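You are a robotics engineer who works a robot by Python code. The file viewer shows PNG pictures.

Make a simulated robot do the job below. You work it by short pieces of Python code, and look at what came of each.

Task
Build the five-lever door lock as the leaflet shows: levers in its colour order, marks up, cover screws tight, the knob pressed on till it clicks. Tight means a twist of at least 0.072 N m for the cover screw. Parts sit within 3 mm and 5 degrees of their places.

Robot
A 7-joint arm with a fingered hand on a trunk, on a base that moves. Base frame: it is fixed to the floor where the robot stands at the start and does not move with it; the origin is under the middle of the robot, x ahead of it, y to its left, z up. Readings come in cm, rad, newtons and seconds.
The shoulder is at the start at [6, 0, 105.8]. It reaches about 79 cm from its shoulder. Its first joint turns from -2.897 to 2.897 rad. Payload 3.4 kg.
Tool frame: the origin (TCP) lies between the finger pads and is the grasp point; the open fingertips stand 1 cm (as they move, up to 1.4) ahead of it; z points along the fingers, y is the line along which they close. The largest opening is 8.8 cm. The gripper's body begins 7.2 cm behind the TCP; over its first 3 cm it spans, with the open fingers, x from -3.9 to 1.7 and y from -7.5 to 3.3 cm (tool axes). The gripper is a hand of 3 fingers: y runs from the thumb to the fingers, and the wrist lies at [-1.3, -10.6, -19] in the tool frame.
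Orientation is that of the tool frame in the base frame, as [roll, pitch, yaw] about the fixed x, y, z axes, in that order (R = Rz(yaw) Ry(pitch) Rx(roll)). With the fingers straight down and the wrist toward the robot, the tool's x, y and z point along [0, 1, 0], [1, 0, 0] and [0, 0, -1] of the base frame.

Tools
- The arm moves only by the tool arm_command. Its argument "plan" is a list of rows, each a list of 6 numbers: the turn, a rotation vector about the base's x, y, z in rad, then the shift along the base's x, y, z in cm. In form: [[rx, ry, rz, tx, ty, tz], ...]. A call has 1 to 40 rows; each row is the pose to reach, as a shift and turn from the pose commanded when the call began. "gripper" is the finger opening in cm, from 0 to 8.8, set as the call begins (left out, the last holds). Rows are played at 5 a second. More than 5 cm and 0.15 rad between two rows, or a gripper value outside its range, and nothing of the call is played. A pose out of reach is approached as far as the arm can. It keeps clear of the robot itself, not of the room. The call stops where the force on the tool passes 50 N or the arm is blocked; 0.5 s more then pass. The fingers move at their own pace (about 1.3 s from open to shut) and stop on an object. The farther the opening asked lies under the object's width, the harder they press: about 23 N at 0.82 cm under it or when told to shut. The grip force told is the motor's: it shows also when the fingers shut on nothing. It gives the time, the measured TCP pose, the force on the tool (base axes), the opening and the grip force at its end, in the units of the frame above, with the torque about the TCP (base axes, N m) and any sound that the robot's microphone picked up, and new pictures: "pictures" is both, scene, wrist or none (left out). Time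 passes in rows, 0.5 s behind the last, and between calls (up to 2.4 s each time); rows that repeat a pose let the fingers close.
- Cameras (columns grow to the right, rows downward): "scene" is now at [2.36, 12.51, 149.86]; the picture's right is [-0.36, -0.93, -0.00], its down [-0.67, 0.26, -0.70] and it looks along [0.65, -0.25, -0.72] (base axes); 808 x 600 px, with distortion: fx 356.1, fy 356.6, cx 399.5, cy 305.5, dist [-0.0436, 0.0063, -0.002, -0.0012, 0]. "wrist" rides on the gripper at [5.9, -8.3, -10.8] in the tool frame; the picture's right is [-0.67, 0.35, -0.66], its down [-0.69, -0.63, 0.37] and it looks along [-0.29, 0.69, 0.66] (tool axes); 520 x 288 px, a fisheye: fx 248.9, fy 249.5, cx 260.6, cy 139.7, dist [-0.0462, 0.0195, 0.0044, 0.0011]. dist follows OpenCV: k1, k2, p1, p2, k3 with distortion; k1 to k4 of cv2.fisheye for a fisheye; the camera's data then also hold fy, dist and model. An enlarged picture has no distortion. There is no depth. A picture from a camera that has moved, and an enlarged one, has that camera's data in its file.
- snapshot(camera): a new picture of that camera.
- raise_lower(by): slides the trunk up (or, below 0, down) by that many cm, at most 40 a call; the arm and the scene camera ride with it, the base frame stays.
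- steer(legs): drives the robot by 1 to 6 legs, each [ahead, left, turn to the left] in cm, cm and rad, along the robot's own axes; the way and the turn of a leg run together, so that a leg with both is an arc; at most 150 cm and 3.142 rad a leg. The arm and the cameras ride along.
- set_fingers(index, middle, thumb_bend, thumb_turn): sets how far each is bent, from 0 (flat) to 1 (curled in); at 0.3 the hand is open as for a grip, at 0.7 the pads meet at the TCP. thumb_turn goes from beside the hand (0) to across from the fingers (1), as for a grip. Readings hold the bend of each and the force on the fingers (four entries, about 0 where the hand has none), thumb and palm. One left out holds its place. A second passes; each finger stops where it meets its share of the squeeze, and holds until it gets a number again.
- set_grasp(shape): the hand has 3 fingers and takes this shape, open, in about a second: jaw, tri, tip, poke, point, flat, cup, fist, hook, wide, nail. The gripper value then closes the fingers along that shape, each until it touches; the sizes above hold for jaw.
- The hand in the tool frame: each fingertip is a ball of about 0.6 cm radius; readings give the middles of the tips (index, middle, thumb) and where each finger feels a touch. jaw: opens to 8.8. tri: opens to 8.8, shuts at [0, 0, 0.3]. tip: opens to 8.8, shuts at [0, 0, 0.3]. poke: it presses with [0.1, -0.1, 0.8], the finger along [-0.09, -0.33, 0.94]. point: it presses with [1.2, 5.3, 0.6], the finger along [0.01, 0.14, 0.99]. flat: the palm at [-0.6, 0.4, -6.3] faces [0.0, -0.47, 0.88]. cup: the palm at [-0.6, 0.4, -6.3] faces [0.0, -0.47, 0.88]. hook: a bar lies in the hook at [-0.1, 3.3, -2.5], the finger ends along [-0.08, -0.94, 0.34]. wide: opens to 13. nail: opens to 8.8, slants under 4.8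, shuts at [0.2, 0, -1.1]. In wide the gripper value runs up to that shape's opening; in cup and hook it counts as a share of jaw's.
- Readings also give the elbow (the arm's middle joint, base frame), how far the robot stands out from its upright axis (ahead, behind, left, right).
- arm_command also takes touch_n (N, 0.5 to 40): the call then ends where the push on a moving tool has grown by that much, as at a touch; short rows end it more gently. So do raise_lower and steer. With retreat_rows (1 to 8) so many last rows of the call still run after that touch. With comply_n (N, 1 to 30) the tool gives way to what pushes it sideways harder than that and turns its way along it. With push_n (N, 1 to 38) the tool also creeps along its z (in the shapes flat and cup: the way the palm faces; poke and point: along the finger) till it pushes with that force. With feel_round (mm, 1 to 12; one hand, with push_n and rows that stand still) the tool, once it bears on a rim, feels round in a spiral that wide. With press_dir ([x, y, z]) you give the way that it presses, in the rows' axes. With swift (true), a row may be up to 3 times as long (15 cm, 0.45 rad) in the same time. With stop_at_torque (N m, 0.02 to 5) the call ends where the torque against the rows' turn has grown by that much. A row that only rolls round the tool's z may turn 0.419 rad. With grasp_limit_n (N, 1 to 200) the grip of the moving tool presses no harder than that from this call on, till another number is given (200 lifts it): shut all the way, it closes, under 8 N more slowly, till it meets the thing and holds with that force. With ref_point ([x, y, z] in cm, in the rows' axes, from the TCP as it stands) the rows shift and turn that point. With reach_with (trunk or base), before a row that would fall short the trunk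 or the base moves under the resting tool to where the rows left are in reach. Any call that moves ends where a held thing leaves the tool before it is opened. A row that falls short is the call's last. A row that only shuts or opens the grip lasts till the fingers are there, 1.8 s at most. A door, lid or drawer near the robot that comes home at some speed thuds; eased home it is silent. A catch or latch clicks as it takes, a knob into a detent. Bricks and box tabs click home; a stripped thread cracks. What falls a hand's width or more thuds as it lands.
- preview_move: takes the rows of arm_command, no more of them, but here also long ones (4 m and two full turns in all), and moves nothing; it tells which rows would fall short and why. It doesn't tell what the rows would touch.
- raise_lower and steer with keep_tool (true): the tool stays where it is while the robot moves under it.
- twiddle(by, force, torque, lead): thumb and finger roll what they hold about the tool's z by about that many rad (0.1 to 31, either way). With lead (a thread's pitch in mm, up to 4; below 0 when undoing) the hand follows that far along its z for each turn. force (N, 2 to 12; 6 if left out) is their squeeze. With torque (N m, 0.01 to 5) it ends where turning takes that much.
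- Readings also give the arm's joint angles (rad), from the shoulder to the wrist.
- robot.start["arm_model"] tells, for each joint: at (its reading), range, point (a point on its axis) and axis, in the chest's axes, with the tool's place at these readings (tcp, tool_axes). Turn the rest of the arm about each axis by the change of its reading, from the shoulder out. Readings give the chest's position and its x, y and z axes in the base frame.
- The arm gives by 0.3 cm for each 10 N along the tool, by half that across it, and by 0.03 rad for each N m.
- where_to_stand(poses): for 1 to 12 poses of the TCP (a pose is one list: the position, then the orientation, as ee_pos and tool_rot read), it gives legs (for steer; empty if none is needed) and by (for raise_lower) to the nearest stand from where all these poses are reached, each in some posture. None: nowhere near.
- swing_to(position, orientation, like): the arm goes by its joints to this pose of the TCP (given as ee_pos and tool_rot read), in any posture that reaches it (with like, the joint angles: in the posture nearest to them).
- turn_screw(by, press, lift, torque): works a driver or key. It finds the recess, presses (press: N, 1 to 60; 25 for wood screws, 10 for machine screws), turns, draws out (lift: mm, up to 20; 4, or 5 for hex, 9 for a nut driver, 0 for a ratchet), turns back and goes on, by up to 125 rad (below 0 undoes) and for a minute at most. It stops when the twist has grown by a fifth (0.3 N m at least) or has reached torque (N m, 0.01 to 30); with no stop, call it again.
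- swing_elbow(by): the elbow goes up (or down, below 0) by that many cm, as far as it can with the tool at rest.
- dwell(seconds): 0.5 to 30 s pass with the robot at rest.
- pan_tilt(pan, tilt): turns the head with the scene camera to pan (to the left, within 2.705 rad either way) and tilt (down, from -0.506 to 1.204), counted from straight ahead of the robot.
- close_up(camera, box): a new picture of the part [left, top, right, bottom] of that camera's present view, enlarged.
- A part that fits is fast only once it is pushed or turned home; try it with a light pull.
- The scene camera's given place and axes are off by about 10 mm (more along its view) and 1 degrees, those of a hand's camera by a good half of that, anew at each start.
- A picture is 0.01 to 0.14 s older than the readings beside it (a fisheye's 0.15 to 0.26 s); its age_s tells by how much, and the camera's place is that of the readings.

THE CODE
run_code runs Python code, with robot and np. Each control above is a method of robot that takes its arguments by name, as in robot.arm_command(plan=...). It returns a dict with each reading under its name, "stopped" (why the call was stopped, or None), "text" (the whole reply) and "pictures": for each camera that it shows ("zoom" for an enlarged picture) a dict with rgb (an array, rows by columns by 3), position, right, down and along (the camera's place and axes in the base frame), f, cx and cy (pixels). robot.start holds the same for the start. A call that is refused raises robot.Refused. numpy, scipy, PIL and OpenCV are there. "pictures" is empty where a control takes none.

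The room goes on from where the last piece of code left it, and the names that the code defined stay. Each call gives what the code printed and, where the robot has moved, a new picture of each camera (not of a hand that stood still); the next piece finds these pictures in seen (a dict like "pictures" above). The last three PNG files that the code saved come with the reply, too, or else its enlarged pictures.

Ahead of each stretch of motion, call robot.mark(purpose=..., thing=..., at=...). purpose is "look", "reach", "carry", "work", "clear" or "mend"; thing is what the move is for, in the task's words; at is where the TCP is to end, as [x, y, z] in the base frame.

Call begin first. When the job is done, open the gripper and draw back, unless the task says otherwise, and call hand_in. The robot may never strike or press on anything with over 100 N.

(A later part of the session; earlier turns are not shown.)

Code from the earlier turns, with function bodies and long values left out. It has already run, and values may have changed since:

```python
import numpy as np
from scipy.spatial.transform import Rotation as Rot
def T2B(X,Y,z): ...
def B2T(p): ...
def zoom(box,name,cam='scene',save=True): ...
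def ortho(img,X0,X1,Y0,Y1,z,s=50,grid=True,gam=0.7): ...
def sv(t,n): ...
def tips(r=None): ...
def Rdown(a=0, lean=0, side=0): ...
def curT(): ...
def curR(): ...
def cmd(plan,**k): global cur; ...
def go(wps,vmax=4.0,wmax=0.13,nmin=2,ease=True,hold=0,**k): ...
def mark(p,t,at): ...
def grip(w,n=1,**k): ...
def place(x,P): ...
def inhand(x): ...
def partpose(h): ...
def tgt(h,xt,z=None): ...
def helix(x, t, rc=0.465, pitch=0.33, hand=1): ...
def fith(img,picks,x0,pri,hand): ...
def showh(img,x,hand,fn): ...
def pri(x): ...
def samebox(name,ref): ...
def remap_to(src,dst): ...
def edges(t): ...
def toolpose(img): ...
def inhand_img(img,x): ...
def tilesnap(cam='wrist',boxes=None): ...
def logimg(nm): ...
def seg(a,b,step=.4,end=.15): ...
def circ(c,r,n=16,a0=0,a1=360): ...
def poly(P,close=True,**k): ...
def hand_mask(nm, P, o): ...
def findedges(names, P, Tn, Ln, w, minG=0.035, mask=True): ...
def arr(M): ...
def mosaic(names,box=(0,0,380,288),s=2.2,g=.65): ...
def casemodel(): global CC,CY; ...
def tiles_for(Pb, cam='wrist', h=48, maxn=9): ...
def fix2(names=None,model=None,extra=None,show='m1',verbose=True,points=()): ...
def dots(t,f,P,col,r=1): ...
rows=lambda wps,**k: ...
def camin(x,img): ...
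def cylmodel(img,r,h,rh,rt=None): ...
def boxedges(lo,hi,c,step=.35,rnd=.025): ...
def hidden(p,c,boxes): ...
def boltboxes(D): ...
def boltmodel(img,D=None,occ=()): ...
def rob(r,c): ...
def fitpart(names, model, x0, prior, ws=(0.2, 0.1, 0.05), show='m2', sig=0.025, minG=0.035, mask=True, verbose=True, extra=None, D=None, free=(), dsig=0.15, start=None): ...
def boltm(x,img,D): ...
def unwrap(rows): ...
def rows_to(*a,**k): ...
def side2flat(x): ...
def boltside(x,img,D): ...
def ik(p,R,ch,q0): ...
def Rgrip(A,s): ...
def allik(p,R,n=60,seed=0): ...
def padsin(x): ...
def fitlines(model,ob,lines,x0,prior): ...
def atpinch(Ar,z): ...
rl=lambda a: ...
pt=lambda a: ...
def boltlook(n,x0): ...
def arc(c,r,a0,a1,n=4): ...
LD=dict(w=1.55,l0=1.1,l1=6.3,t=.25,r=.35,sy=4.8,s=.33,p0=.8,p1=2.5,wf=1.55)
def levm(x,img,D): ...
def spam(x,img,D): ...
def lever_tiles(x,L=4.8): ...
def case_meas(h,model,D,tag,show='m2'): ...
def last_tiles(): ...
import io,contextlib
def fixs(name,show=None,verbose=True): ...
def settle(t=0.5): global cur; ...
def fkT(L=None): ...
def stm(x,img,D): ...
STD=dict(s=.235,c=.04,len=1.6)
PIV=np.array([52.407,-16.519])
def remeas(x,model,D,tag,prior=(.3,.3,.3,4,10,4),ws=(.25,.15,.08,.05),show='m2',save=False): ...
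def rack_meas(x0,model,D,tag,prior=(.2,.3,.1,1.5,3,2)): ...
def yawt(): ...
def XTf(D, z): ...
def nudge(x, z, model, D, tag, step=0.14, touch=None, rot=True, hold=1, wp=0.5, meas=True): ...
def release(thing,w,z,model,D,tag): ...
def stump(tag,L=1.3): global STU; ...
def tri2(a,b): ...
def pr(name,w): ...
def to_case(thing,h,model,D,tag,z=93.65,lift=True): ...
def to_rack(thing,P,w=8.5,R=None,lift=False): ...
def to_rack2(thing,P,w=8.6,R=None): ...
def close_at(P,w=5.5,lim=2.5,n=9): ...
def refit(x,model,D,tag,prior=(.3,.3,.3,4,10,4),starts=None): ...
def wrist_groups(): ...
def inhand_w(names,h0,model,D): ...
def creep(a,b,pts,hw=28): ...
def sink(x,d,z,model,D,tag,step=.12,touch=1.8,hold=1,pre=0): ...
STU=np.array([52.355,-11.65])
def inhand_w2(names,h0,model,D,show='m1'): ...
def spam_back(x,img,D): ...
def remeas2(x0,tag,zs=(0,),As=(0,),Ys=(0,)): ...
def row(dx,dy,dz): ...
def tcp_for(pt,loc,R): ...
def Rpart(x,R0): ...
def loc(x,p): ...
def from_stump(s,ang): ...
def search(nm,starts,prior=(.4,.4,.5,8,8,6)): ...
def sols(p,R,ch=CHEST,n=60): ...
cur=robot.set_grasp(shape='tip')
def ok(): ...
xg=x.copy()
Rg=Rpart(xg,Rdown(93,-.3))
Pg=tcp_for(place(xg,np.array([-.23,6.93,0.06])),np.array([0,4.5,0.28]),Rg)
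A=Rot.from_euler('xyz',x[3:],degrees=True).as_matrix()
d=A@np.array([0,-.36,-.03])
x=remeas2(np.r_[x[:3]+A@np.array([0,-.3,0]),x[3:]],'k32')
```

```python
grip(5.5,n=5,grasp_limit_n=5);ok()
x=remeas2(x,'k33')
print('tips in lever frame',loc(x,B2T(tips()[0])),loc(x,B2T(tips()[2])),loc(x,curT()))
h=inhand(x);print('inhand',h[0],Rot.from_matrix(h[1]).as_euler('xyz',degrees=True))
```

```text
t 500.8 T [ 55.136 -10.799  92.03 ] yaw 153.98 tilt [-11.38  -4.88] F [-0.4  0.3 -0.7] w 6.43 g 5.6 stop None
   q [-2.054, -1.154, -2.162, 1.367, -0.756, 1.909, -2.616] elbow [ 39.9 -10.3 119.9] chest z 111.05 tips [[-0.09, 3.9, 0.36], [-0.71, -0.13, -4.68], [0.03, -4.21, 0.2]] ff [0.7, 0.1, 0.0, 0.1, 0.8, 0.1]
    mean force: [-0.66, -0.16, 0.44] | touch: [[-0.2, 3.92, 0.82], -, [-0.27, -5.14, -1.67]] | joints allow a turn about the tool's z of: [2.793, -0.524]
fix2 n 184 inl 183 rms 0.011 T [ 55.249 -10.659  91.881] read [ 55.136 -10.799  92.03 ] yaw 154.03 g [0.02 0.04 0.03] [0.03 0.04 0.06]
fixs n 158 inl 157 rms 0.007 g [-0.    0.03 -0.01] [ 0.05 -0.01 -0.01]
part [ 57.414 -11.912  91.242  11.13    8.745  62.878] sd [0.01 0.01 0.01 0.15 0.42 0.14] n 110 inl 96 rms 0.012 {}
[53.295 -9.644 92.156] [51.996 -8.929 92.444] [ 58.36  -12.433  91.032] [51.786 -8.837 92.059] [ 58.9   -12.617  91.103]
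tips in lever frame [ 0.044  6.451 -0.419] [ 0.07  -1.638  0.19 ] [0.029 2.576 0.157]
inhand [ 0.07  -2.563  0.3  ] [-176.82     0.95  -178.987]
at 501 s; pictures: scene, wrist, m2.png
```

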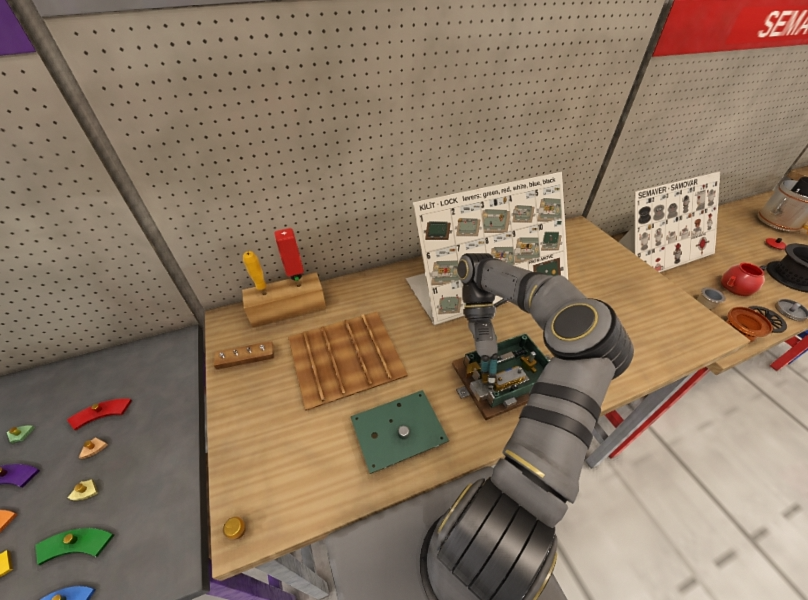

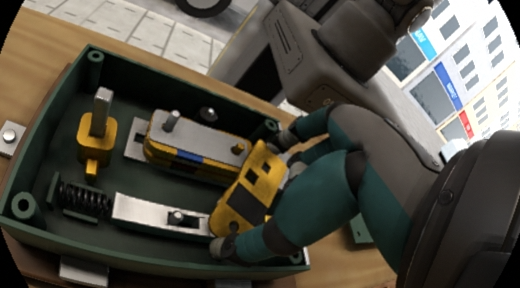

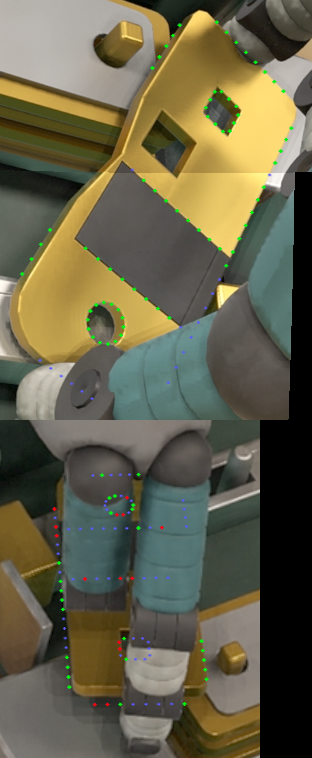

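```python
zoom([250,115,310,175],'k33_wi','wrist')
zoom([195,215,265,285],'k33_wt','wrist')
zoom([470,368,510,398],'k33_z')
print(cur['text'])
```

```text
time_s: 500.8
ee_pos: [51.01, -23.55, 92.03]
tool_rot: [3.0, -0.166, -2.264]
ft_force: [-0.3, 0.4, -0.7]
mean force: [-0.66, -0.16, 0.44]
wrist_torque: [-0.01, 0.04, -0.01]
width: 6.43
grip_force: 5.6
shape: tip
bend: [0.4, 0.99, 0.39, 1.0]
finger forces: [0.7, 0.1, 0.0, 0.1, 0.8, 0.1]
fingertips: [[-0.09, 3.9, 0.36], [-0.71, -0.13, -4.68], [0.03, -4.21, 0.2]]
touch: [[-0.2, 3.92, 0.82], -, [-0.27, -5.14, -1.67]]
joint angles: [-2.054, -1.154, -2.162, 1.367, -0.756, 1.909, -2.616]
elbow: [36.35, -19.48, 119.87]
joints allow a turn about the tool's z of: [2.793, -0.524]
trunk travel left (down, up): [-58.5, 0.5]
robot x, y, heading: [21.87, 5.24, -0.246]
stands out: [54.2, 27.3, 27.9, 31.5]
chest position: [21.79, 5.05, 111.05]
chest axes: [[0.9705, -0.2413, 0.0003], [0.2413, 0.9705, 0.0001], [-0.0003, 0.0, 1.0]]
head pan, tilt: [-0.37, 0.801]
at 501 s; pictures: k33_wi.png, k33_wt.png, k33_z.png
```

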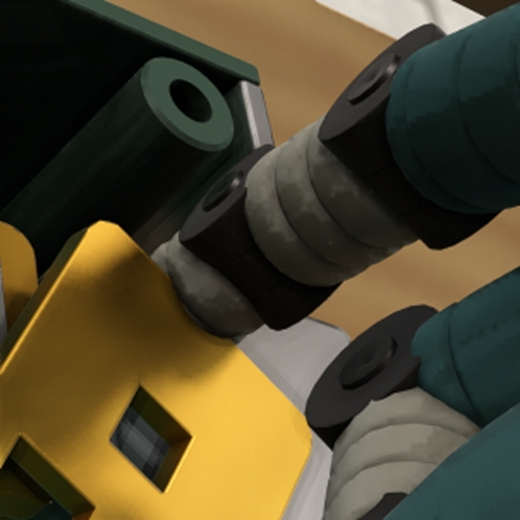

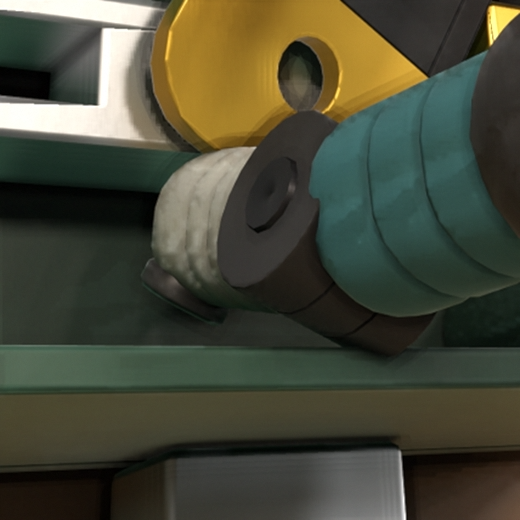

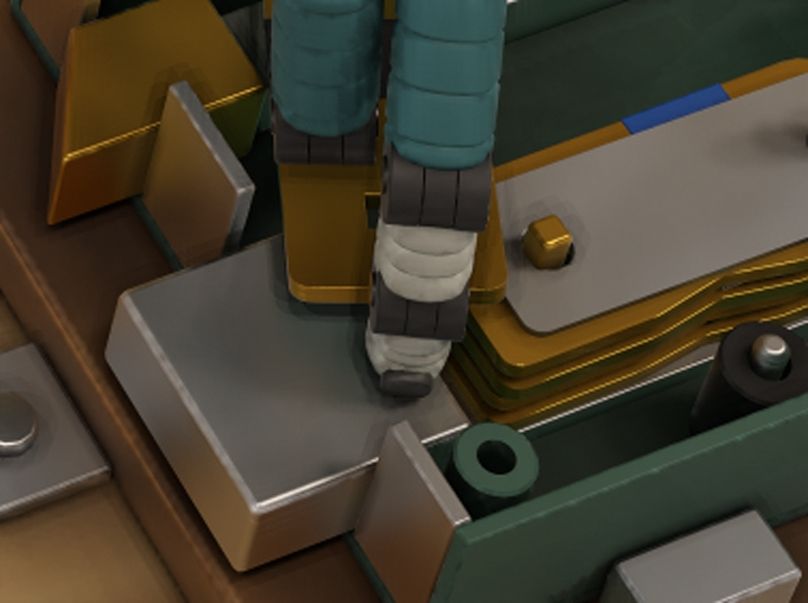

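```python
cmd([row(-.05,0,.15),row(-.1,0,.35),row(-.12,0,.55),row(-.12,0,.55),row(-.12,0,.55)])
x=remeas2(partpose(h),'k34')
print('tips in lever frame',loc(x,B2T(tips()[0])),loc(x,B2T(tips()[2])),loc(x,curT()))
h=inhand(x);print('inhand',h[0],Rot.from_matrix(h[1]).as_euler('xyz',degrees=True))
zoom([460,345,520,402],'k34_z')
```

```text
t 501.8 T [ 55.132 -10.697  92.44 ] yaw 154.44 tilt [-11.29  -4.99] F [ 0.1  0.  -0.3] w 6.22 g 5.5 stop None
   q [-2.047, -1.14, -2.154, 1.379, -0.754, 1.916, -2.62] elbow [ 39.3 -10.3 120.2] chest z 111.04 tips [[0.04, 3.39, 0.27], [-0.72, -0.29, -4.81], [-0.02, -3.92, 0.32]] ff [5.2, 0.0, 0.1, 0.1, 5.3, 0.1]
    mean force: [-0.08, -0.17, -0.12] | touch: [[0.08, 3.53, -1.01], -, [-0.02, -3.81, -0.05]] | joints allow a turn about the tool's z of: [2.793, -0.524]
fix2 n 186 inl 185 rms 0.011 T [ 55.113 -10.648  92.369] read [ 55.132 -10.697  92.44 ] yaw 154.51 g [-0.06  0.04  0.05] [-0.16  0.04 -0.06]
fixs n 158 inl 157 rms 0.007 g [ 0.    0.02 -0.02] [ 0.05 -0.01 -0.02]
part [ 57.108 -11.969  91.876  11.275   2.828  59.36 ] sd [0.01 0.01 0.01 0.16 0.72 0.19] n 91 inl 74 rms 0.020 {}
[53.09  -9.535 92.812] [51.823 -8.768 93.106] [ 58.031 -12.528  91.661] [52.047 -9.191 92.584] [ 58.522 -12.41   91.507]
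tips in lever frame [-0.224  5.795 -0.444] [ 0.359 -1.482 -0.063] [0.096 2.441 0.021]
inhand [ 0.248 -2.422  0.201] [-176.025    7.294 -175.812]
at 502 s; pictures: scene, wrist, m2.png, k34_z.png
```

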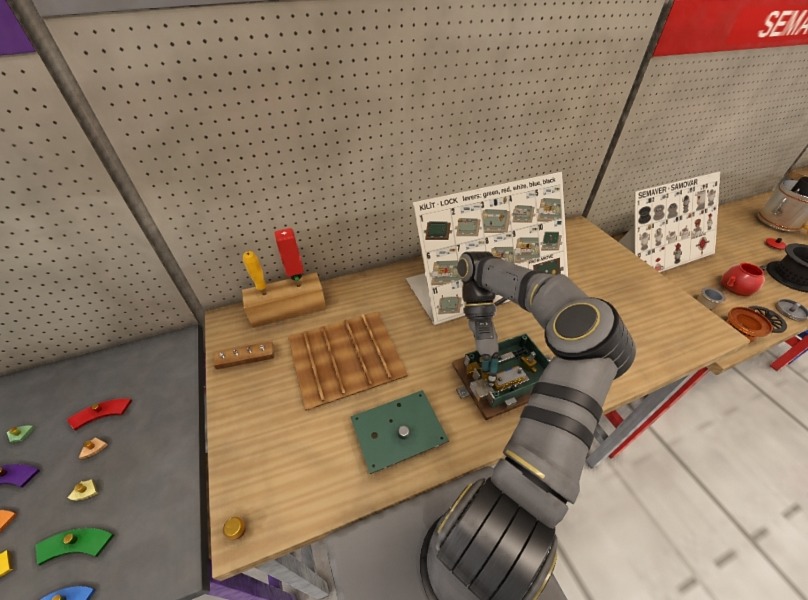

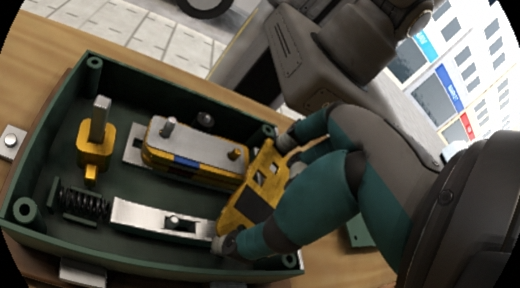

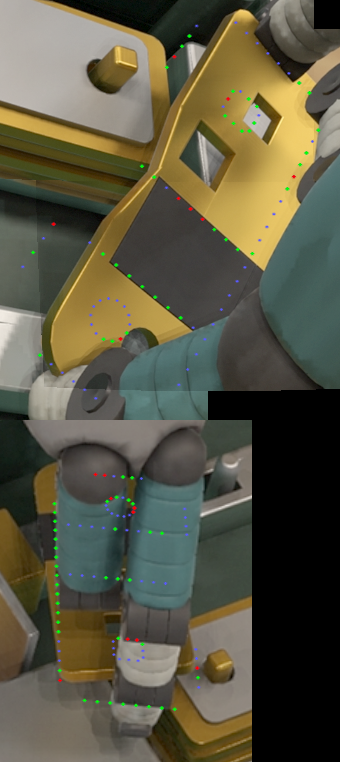

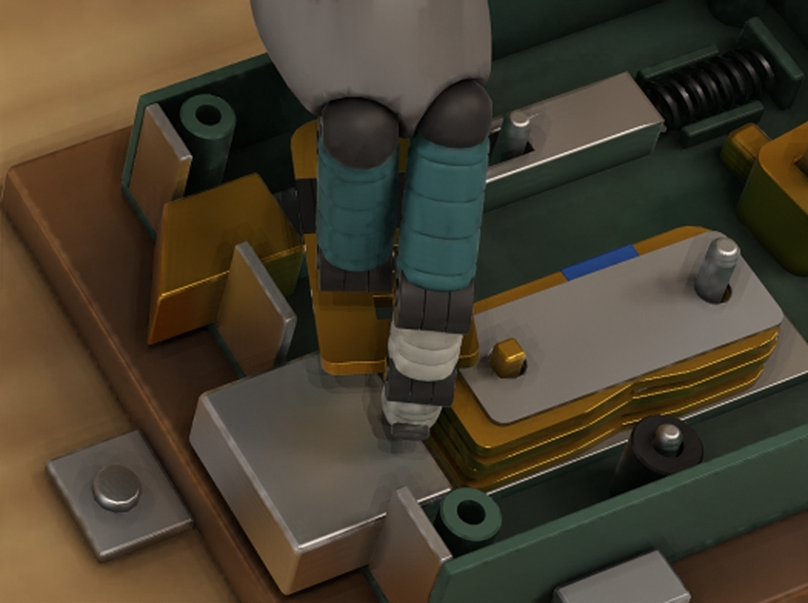

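```python
nm=fix2(extra=np.array([T2B(a,b,92.6) for a in (51,53,55,57,58.5) for b in (-8,-10,-12,-13)]),show=None)
def from_end(s,ang,xo=0):
    A=Rot.from_euler('xyz',ang,degrees=True).as_matrix();return np.r_[np.array(s)-A@np.array([xo,6.3,.12]),ang]
E=curT()+B2T(curR()@np.array([.08,3.53,-1.01]));print(E)
x=search(nm+['k34_c'],[from_end(E,[a_,r,yw],xo) for a_ in (15,) for yw in (64,69,74) for r in (5,15,25) for xo in (-.3,.1)])
print('tips in lever frame',loc(x,B2T(tips()[0])),loc(x,B2T(tips()[2])),loc(x,curT()))
print('touch in lever frame',loc(x,E),loc(x,curT()+B2T(curR()@np.array([-.02,-3.81,-.05]))))
h=inhand(x);print('inhand',h[0],Rot.from_matrix(h[1]).as_euler('xyz',degrees=True))
zoom([190,125,320,275],'k34_w','wrist')
```

```text
fix2 n 186 inl 182 rms 0.011 T [ 55.112 -10.646  92.368] read [ 55.132 -10.697  92.44 ] yaw 154.51 g [-0.06  0.05  0.04] [-0.16  0.04 -0.07]
[52.159 -9.051 93.859]
[(71, [57.61, -11.68, 92.13, 14.64, 13.31, 66.06]), (68, [57.6, -11.69, 92.11, 15.0, 14.11, 66.3]), (68, [57.65, -11.72, 92.2, 13.87, 13.6, 65.71]), (67, [57.37, -12.15, 92.24, 13.27, 18.76, 60.8])]
part [ 57.599 -11.685  92.109  14.972  14.053  66.321] sd [0.01 0.01 0.01 0.18 0.69 0.22] n 76 inl 70 rms 0.015 {}
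tips in lever frame [-0.06   6.003 -1.115] [-0.136 -1.266 -0.341] [-0.108  2.665 -0.465]
touch in lever frame [-0.204  6.287  0.133] [-0.165 -1.115  0.013]
inhand [-0.173 -2.698 -0.149] [-173.477   -4.765  178.898]
at 502 s; pictures: m2.png, k34_w.png
```

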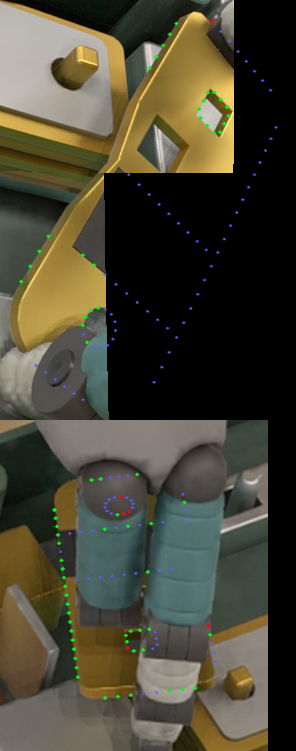

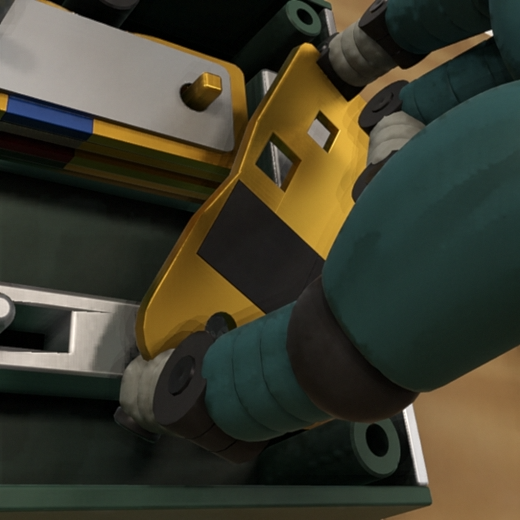

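```python
xt=np.array([52.407,-16.50,93.8,6.5,1.5,0.6])
P,R=tgt(h,xt);print(P,B2T(R[:,2]))
c=curT();R0_=curR()
Rm=Rot.from_rotvec(Rot.from_matrix(R@R0_.T).as_rotvec()*.55).as_matrix()@R0_
mark('mend','black lever',P+[0,0,-.8])
go([(c+[-.1,0,1.3],None),(c+[-.4,-.4,2.5],None),((c+P)/2*[1,1,0]+[0,0,95.2],Rm),(P+[0,0,.9],R),(P,R)],vmax=1.1,wmax=.11,hold=2);ok()
x=remeas2(partpose(h),'k35')
print('err piv',x[:2]-PIV,'err stump',place(x,np.array([0,LD['sy'],0]))[:2]-STU)
h=inhand(x);print('inhand',h[0],Rot.from_matrix(h[1]).as_euler('xyz',degrees=True))
zoom([478,350,538,395],'k35_z')
```

```text
[ 52.267 -13.801  93.643] [ 0.057  0.    -0.998]
t 506.0 T [ 52.198 -13.821  93.62 ] yaw 89.28 tilt [3.61 0.16] F [-0.5  0.1 -0.1] w 6.05 g 5.2 stop None
   q [-1.449, -0.956, -2.07, 1.674, -0.283, 1.344, -2.149] elbow [ 26.2 -12.1 125. ] chest z 110.98 tips [[0.04, 3.39, 0.27], [-0.72, -0.29, -4.81], [-0.02, -3.9, 0.25]] ff [5.6, 0.0, 0.0, 0.1, 5.7, 0.1]
    mean force: [-0.31, 0.01, -0.77] | touch: [[0.06, 3.53, -1.01], -, [-0.03, -3.83, -0.06]] | joints allow a turn about the tool's z of: [6.283, -1.571]
fix2 n 72 inl 72 rms 0.012 T [ 52.287 -13.864  93.802] read [ 52.198 -13.821  93.62 ] yaw 89.18 g [ 0.   -0.02 -0.08] [-0.02  0.07  0.07]
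fixs n 194 inl 185 rms 0.008 g [ 0.01  0.03 -0.02] [ 0.06 -0.01  0.  ]
part [ 52.411 -16.498  93.91    6.429   0.221  -0.38 ] sd [0.01 0.   0.01 0.16 0.41 0.15] n 120 inl 112 rms 0.018 {}
[ 52.445 -11.738  94.447] [ 52.456 -10.238  94.616] [ 52.404 -17.591  93.787] [ 52.311 -10.473  93.546] [ 52.268 -17.763  93.535]
err piv [0.004 0.021] err stump [ 0.09  -0.088]
inhand [-0.169 -2.631 -0.111] [-173.822   -3.827  179.578]
at 506 s; pictures: scene, wrist, m2.png, k35_z.png
```

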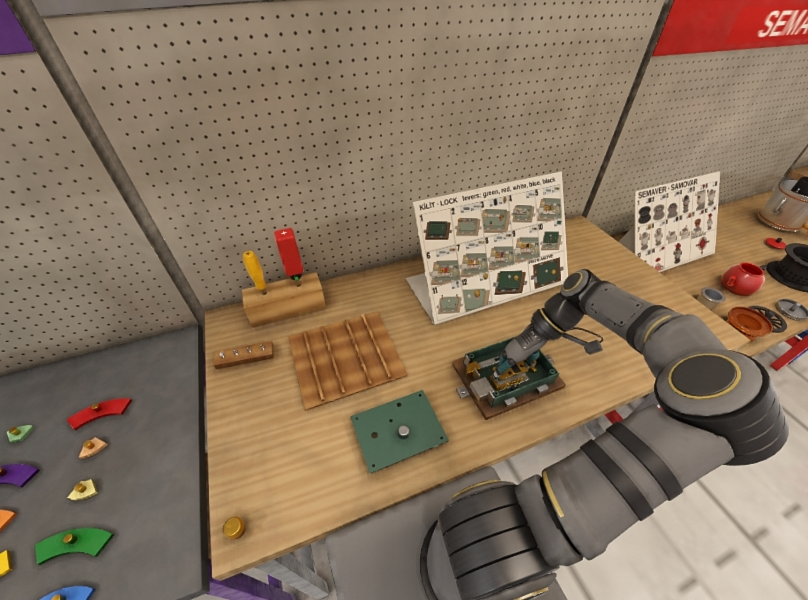

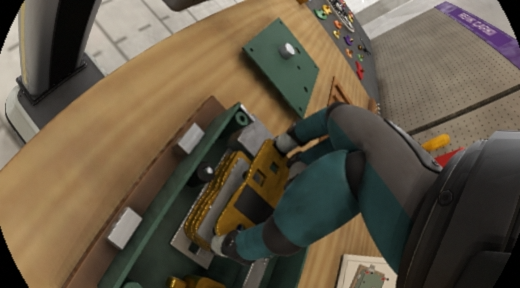

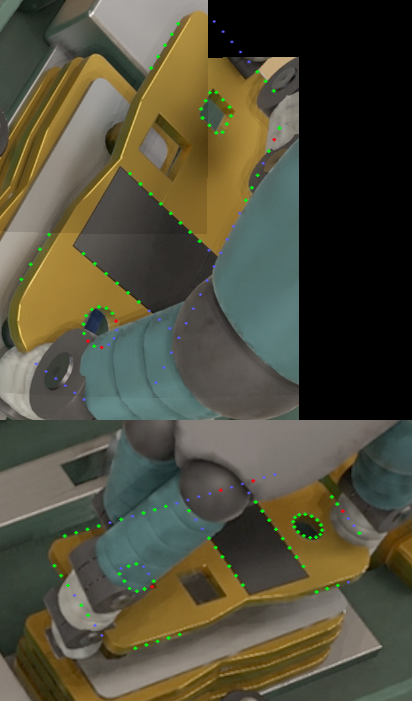

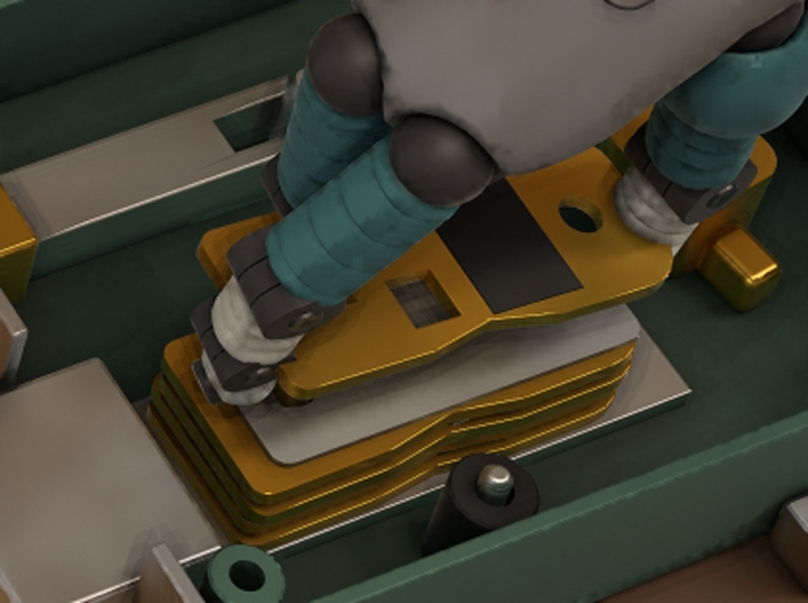

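```python
for nmz in (['k34_w','k34_c'],['k29_w','k29_c'],['k34_z'],['k29_z']):
    try: y=fitpart(nmz,stm,[*STU,92.62,0,0,0],[.15,.15,.01,.1,.1,.5],D=dict(STD,len=.55),ws=(.15,.08,.04),mask=False,show='m1' if len(nmz)>1 else None)
    except Exception as e: print(e)
print(STU,STD)
```

```text
part [ 52.354 -11.62   92.628  -0.004   0.003  -0.011] sd [0.01 0.01 0.01 0.1  0.1  0.5 ] n 28 inl 26 rms 0.016 {}
part [ 52.368 -11.652  92.618  -0.      0.004  -0.001] sd [0.01 0.01 0.01 0.1  0.1  0.5 ] n 22 inl 20 rms 0.010 {}
part [ 52.363 -11.653  92.62   -0.001   0.003   0.007] sd [0.01 0.01 0.01 0.1  0.1  0.5 ] n 14 inl 14 rms 0.012 {}
part [ 52.366 -11.671  92.62    0.001   0.002  -0.003] sd [0.01 0.01 0.01 0.1  0.1  0.5 ] n 13 inl 13 rms 0.010 {}
[ 52.355 -11.65 ] {'s': 0.235, 'c': 0.04, 'len': 1.6}
at 506 s; pictures: m1.png
```

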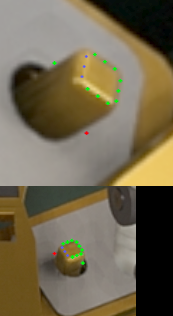

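```python
ref=T2B(*x[:3])-np.array(cur['ee_pos']);a=np.radians(0.95)
def rowz(a,dx,dy,dz): return [0.,0.,float(a),*map(float,T2B(dx,dy,dz))]
plan=[rowz(a*.5,0,0,-.1),rowz(a,0,0,-.2)]+[rowz(a,0,0,-z) for z in np.arange(.32,.82,.12)]
plan+=[plan[-1]]*2
f0=fkT();cmd(plan,ref_point=[float(v) for v in ref],touch_n=1.8);df=fkT()-f0;print(df)
if cur['stopped']: settle()
x=remeas2(x+np.r_[0,0,df[2],0,0,.95],'k36')
print('err piv',x[:2]-PIV,'err stump',place(x,np.array([0,LD['sy'],0]))[:2]-STU)
h=inhand(x);print('inhand',h[0],Rot.from_matrix(h[1]).as_euler('xyz',degrees=True))
zoom([478,350,538,395],'k36_z')
```

```text
t 508.0 T [ 52.235 -13.801  92.91 ] yaw 90.32 tilt [3.66 0.4 ] F [-0.6 -0.1  0. ] w 6.03 g 4.9 stop None
   q [-1.456, -0.976, -2.08, 1.674, -0.3, 1.34, -2.162] elbow [ 26.2 -12.6 124.3] chest z 110.98 tips [[0.04, 3.39, 0.27], [-0.72, -0.29, -4.81], [0.05, -3.93, 0.29]] ff [5.5, 0.0, 0.1, 0.0, 5.7, 0.1]
    mean force: [-0.03, 0.72, -0.63] | touch: [[0.14, 3.54, -0.99], -, [0.09, -3.74, -0.12]] | joints allow a turn about the tool's z of: [6.283, -1.571]
[-0.136  0.082 -0.832]
fix2 n 75 inl 75 rms 0.012 T [ 52.195 -13.879  92.977] read [ 52.235 -13.801  92.91 ] yaw 90.27 g [ 0.02 -0.07 -0.02] [-0.03 -0.04  0.11]
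fixs n 192 inl 190 rms 0.008 g [ 0.02  0.04 -0.01] [ 0.06 -0.03  0.01]
part [ 52.492 -16.489  93.065   6.721  -0.267   1.962] sd [0.01 0.01 0.01 0.18 0.44 0.17] n 102 inl 88 rms 0.019 {}
[ 52.327 -11.735  93.625] [ 52.275 -10.236  93.802] [ 52.53  -17.581  92.936] [ 52.155 -10.487  92.724] [ 52.183 -17.807  92.663]
err piv [0.085 0.03 ] err stump [-0.028 -0.085]
inhand [-0.291 -2.611 -0.083] [-173.484   -3.403  178.319]
at 508 s; pictures: scene, wrist, m2.png, k36_z.png
```

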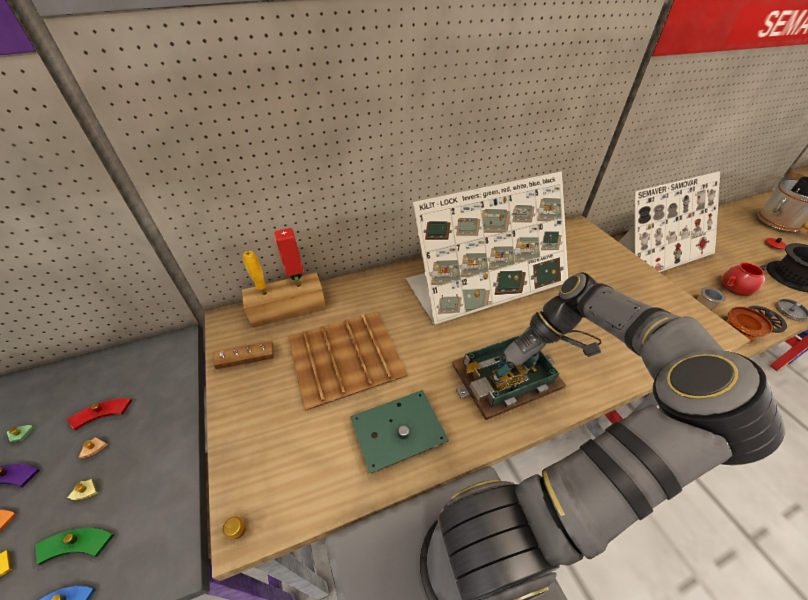

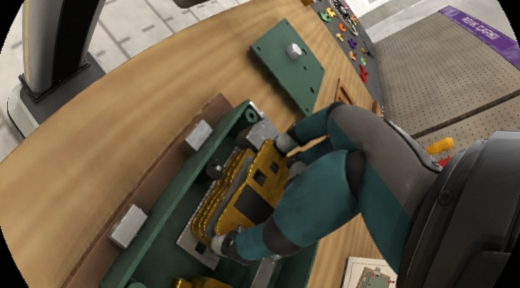

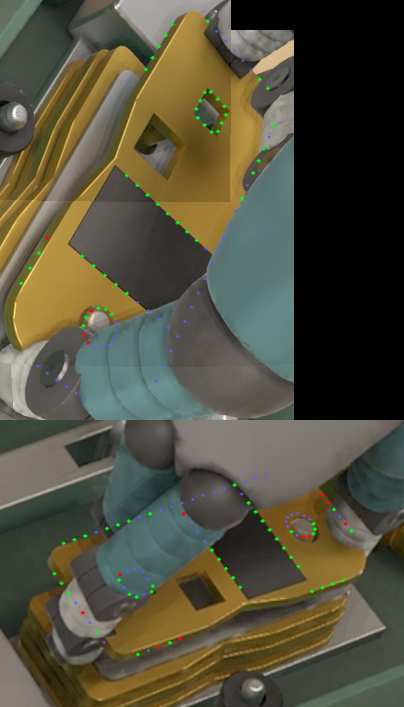

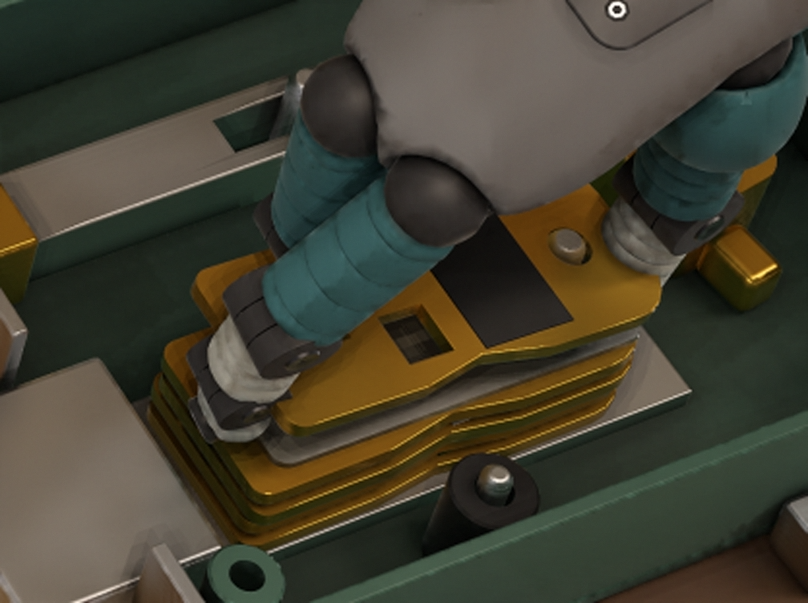

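```python
L=last_tiles();L=[n for n in L if n[0]=='t' and n[1].isdigit() and '_' in n and n.split('_')[1].isdigit()];m=max(int(k[1:].split('_')[0]) for k in L);nm=[n for n in L if n.startswith('t%d_'%m)]+['k36_c','k36_z']
res=[]
for dx in (52.33,52.38,52.43):
  for yw in (0,.7,1.4):
    for z in (93.03,93.13):
      b=io.StringIO()
      with contextlib.redirect_stdout(b): y=fitpart(nm,levm,[dx,-16.49,z,6.6,0,yw],[.2,.2,.3,2,4,3],D=LD,ws=(.08,.05),show=None)
      s=b.getvalue();res.append((int(s.split('inl ')[1].split()[0]),float(s.split('rms ')[1].split()[0]),y))
res.sort(key=lambda r:-r[0]*(1-(r[1]/.035)**2))
for r in res[:6]: print(r[0],r[1],r[2].round(2),(place(r[2],np.array([0,LD['sy'],0]))[:2]-STU).round(3))
x=fitpart(nm,levm,res[0][2],[.2,.2,.3,2,4,3],D=LD,ws=(.05,))
```

```text
117 0.018 [ 52.34 -16.49  93.07   6.52  -0.25   0.43] [-0.048 -0.086]
111 0.017 [ 52.35 -16.49  93.07   6.58  -0.69   2.12] [-0.191 -0.086]
120 0.019 [ 52.35 -16.5   93.08   6.47  -0.75   0.33] [-0.043 -0.087]
110 0.017 [ 52.34 -16.49  93.06   6.57   0.91   0.71] [-0.069 -0.083]
110 0.017 [ 52.38 -16.49  93.05   6.8   -0.08   0.89] [-0.052 -0.083]
114 0.018 [ 52.39 -16.5   93.09   6.36  -1.53   0.46] [-0.021 -0.088]
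part [ 52.35  -16.494  93.07    6.597  -0.399   0.479] sd [0.01 0.   0.01 0.15 0.4  0.14] n 129 inl 117 rms 0.018 {}
at 508 s; pictures: m2.png
```

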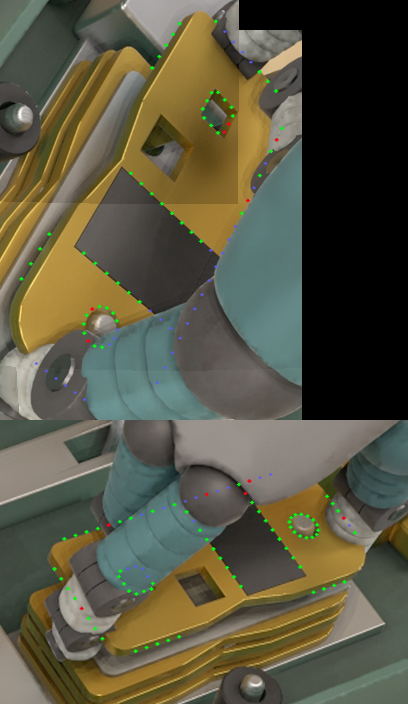

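```python
cmd([row(.05,0,-.05),row(.05,0,-.08),row(.05,0,-.08)],touch_n=2);print(fkT())
mark('clear','black lever',curT())
grip(8.4,n=5)
zoom([478,350,538,395],'k37_z')
nm=fix2(extra=np.array([T2B(a,b,92.3) for a in (51,54) for b in (-10,-12,-14,-16,-17.5)]),show=None)
zoom([450,325,570,420],'k37_c',save=False);fixs('k37_c')
x=search(nm+['k37_c'],[np.array([52.4,-16.52,z,a_,0,.6]) for z,a_ in ((92.0,0),(92.1,6.3),(92.6,0))])
print('err piv',x[:2]-PIV,'stump',place(x,np.array([0,LD['sy'],0]))-[*STU,0])
```

```text
t 509.7 T [ 52.295 -13.838  92.93 ] yaw 90.32 tilt [3.66 0.28] F [ 1.1 -2.8  1. ] w 5.25 g 5.4 stop stopped in row 3: the force on the tool changed by as much as was asked; the commanded pose now lies on the row's line, as far along as the tool got
   q [-1.457, -0.976, -2.08, 1.67, -0.302, 1.34, -2.162] elbow [ 26.2 -12.6 124.1] chest z 110.98 tips [[-0.08, 3.01, 0.27], [-0.72, -0.29, -4.81], [-0.08, -3.69, 0.14]] ff [3.1, 0.3, 0.1, 0.1, 5.2, 0.1]
    touch: [[0.5, 3.25, -3.31], -, [0.01, -3.74, -0.88]] | joints allow a turn about the tool's z of: [6.283, -1.571] | stopped in row 3: the force on the tool changed by as much as was asked; the commanded pose now lies on the row's line, as far along as the tool got
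[ 52.215 -13.912  92.954]
t 511.5 T [ 52.169 -13.787  92.83 ] yaw 90.32 tilt [3.66 0.4 ] F [-0.5 -0.  -0.5] w 7.76 g 0.1 stop None
   q [-1.457, -0.977, -2.08, 1.67, -0.302, 1.34, -2.162] elbow [ 26.2 -12.6 124.1] chest z 110.98 tips [[-0.04, 4.81, 0.19], [-0.69, -0.27, -3.98], [-0.06, -4.82, 0.21]] ff [0.1, 0.0, 0.0, 0.0, 0.1, 0.1]
    mean force: [0.17, -0.09, 0.37] | joints allow a turn about the tool's z of: [6.283, -1.571]
fix2 n 78 inl 78 rms 0.012 T [ 52.194 -13.882  92.876] read [ 52.169 -13.787  92.83 ] yaw 90.25 g [ 0.03  0.   -0.01] [0.   0.07 0.07]
fixs n 192 inl 187 rms 0.008 g [ 0.02  0.04 -0.01] [ 0.06 -0.03  0.02]
[(134, [52.39, -16.5, 91.98, 0.45, 0.91, 0.32]), (90, [52.48, -16.48, 91.84, 7.84, -3.56, 1.52]), (75, [52.36, -16.54, 92.72, -4.23, -11.01, -0.25])]
part [ 52.383 -16.494  91.993   0.175   0.362   0.354] sd [0.01 0.   0.01 0.14 0.3  0.13] n 148 inl 135 rms 0.015 {}
err piv [-0.024  0.025] stump [-0.001 -0.054 92.007]
at 513 s; pictures: scene, wrist, k37_z.png, m2.png
```

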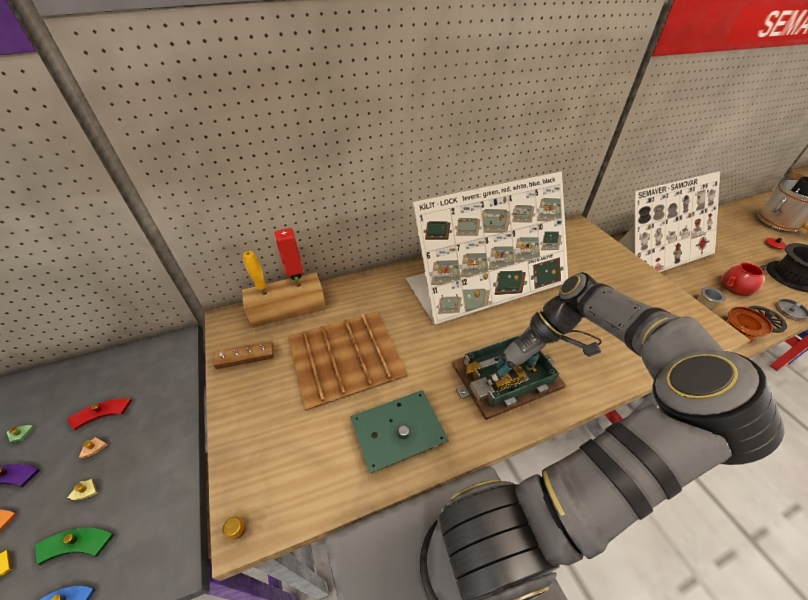

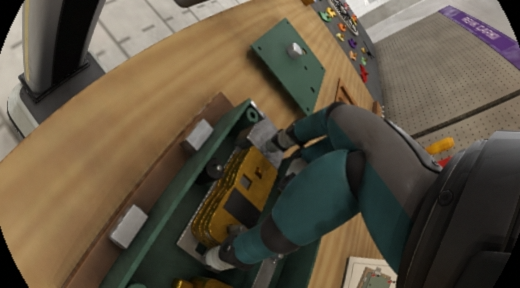

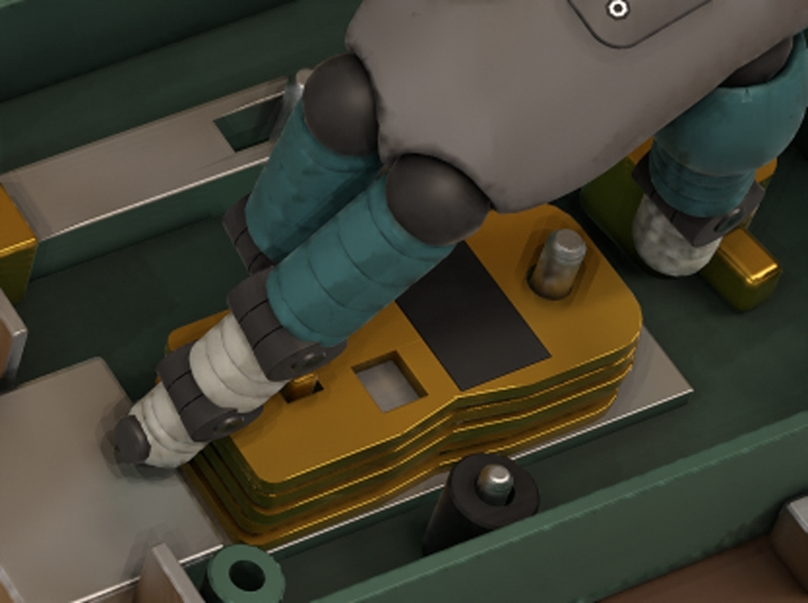

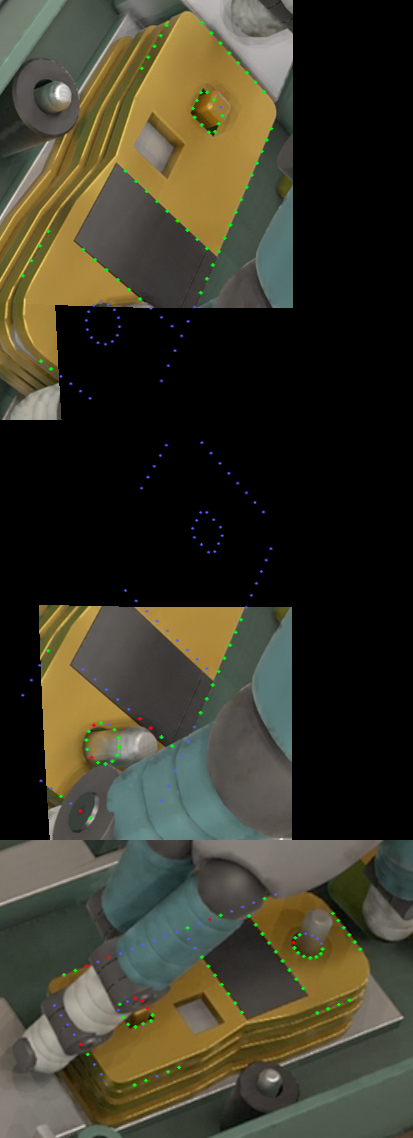

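```python
Rf=Rdown(90,10);TL=np.array([-.06,-4.82,.21])
Pa=tcp_for([51.98,-20.2,92.7],TL,Rf);Pb=tcp_for([51.98,-20.22,91.54],TL,Rf);print(Pa,Pb)
mark('mend','follower',Pb+[.3,0,0])
go([(curT()+[0,-.3,.7],Rdown(90,4)),(Pa,Rf),(Pb,Rf)],vmax=.7,wmax=.07,hold=2,touch_n=2.5);ok()
zoom([450,325,570,420],'f1_c',save=False);fixs('f1_c');fix2(show=None)
print('thumb',B2T(tips()[2]))
zoom([505,345,555,382],'f1_z')
sv(np.hstack([ortho(n,50.5,57.5,-23,-18,90.7,s=70) for n in ('c3_case','f1_c')]),'fo')
```

```text
[ 51.92  -15.49   93.744] [ 51.92  -15.51   92.584]
t 515.1 T [ 51.73  -15.571  92.65 ] yaw 90.09 tilt [-0.13  9.84] F [-0.5 -0.3 -0.5] w 7.76 g 0.0 stop None
   q [-1.546, -1.127, -2.133, 1.421, -0.276, 1.573, -2.169] elbow [ 28.  -14.3 120.4] chest z 110.98 tips [[-0.04, 4.81, 0.19], [-0.69, -0.27, -3.98], [-0.06, -4.82, 0.21]] ff [0.1, 0.0, 0.0, 0.1, 0.1, 0.1]
    mean force: [-0.15, 0.38, 0.3] | joints allow a turn about the tool's z of: [2.269, -1.222]
fixs n 202 inl 195 rms 0.007 g [-0.    0.03 -0.03] [ 0.07  0.   -0.01]
fix2 n 106 inl 106 rms 0.012 T [ 51.869 -15.57   92.611] read [ 51.73  -15.571  92.65 ] yaw 90.11 g [ 0.08  0.   -0.03] [ 0.04  0.1  -0.11]
thumb [ 51.935 -20.284  91.584]
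at 517 s; pictures: scene, wrist, f1_z.png, fo.png
```

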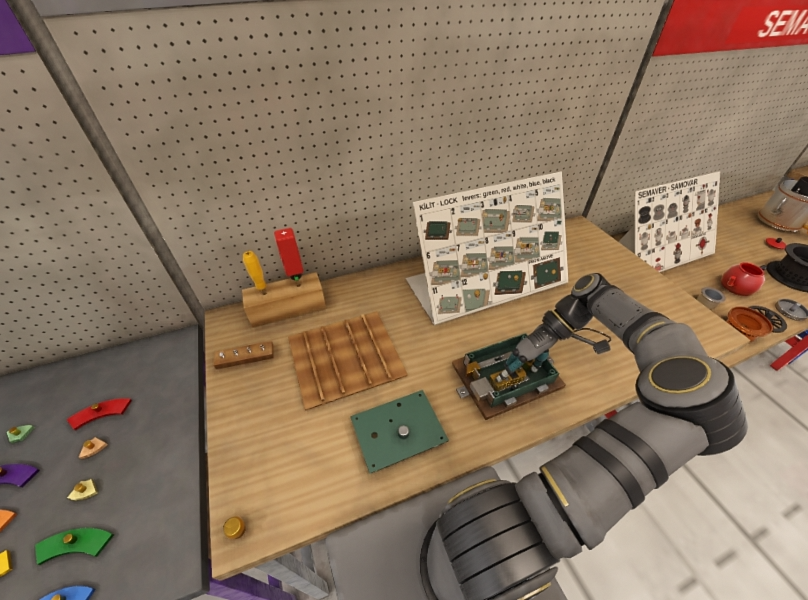

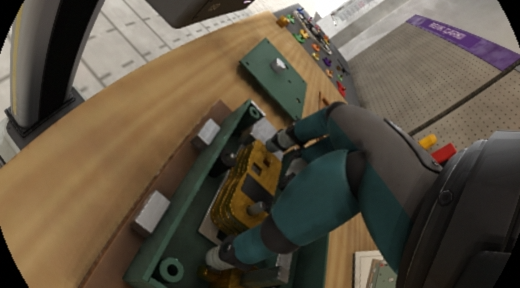

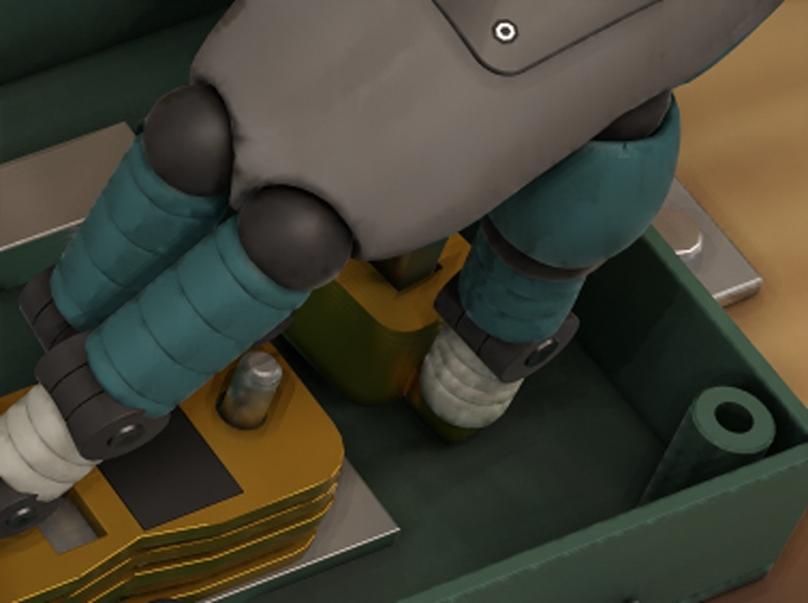

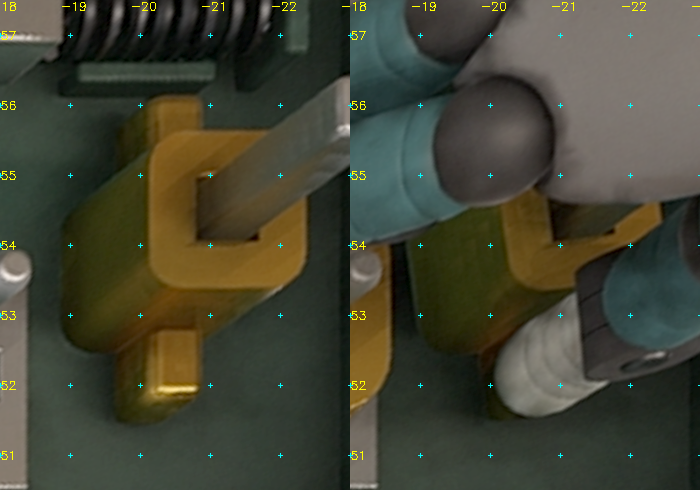

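```python
cmd([row(dx,.1*min(1,dx/.2),0) for dx in (.12,.22,.3,.37,.44,.51,.58,.58)],touch_n=2.0)
if cur['stopped']: settle()
zoom([450,325,570,420],'f2_c',save=False);fixs('f2_c');fix2(show=None)
print('thumb',B2T(tips()[2]))
zoom([505,345,555,382],'f2_z')
sv(np.hstack([ortho(n,52,56,-22.5,-18.5,91.8,s=90) for n in ('c3_case','f1_c','f2_c')]),'fo')
```

```text
t 520.8 T [ 52.381 -15.372  92.51 ] yaw 90.09 tilt [-0.18  9.67] F [-1.  -0.1 -0.4] w 7.55 g 0.0 stop None
   q [-1.562, -1.136, -2.133, 1.407, -0.276, 1.571, -2.161] elbow [ 28.4 -14.4 120.4] chest z 110.98 tips [[-0.04, 4.81, 0.19], [-0.69, -0.27, -3.98], [0.12, -4.83, 0.05]] ff [0.0, 0.0, 0.0, 0.1, 0.8, 0.0]
    touch: [-, -, [-0.54, -4.77, 0.04]] | joints allow a turn about the tool's z of: [2.269, -1.222]
fixs n 190 inl 188 rms 0.008 g [ 0.01  0.03 -0.02] [ 0.06 -0.01  0.  ]
fix2 n 103 inl 103 rms 0.011 T [ 52.447 -15.452  92.589] read [ 52.381 -15.372  92.51 ] yaw 90.09 g [-0.   -0.02 -0.06] [-0.01  0.12  0.  ]
thumb [ 52.332 -20.204  91.722]
at 522 s; pictures: scene, wrist, f2_z.png, fo.png
```

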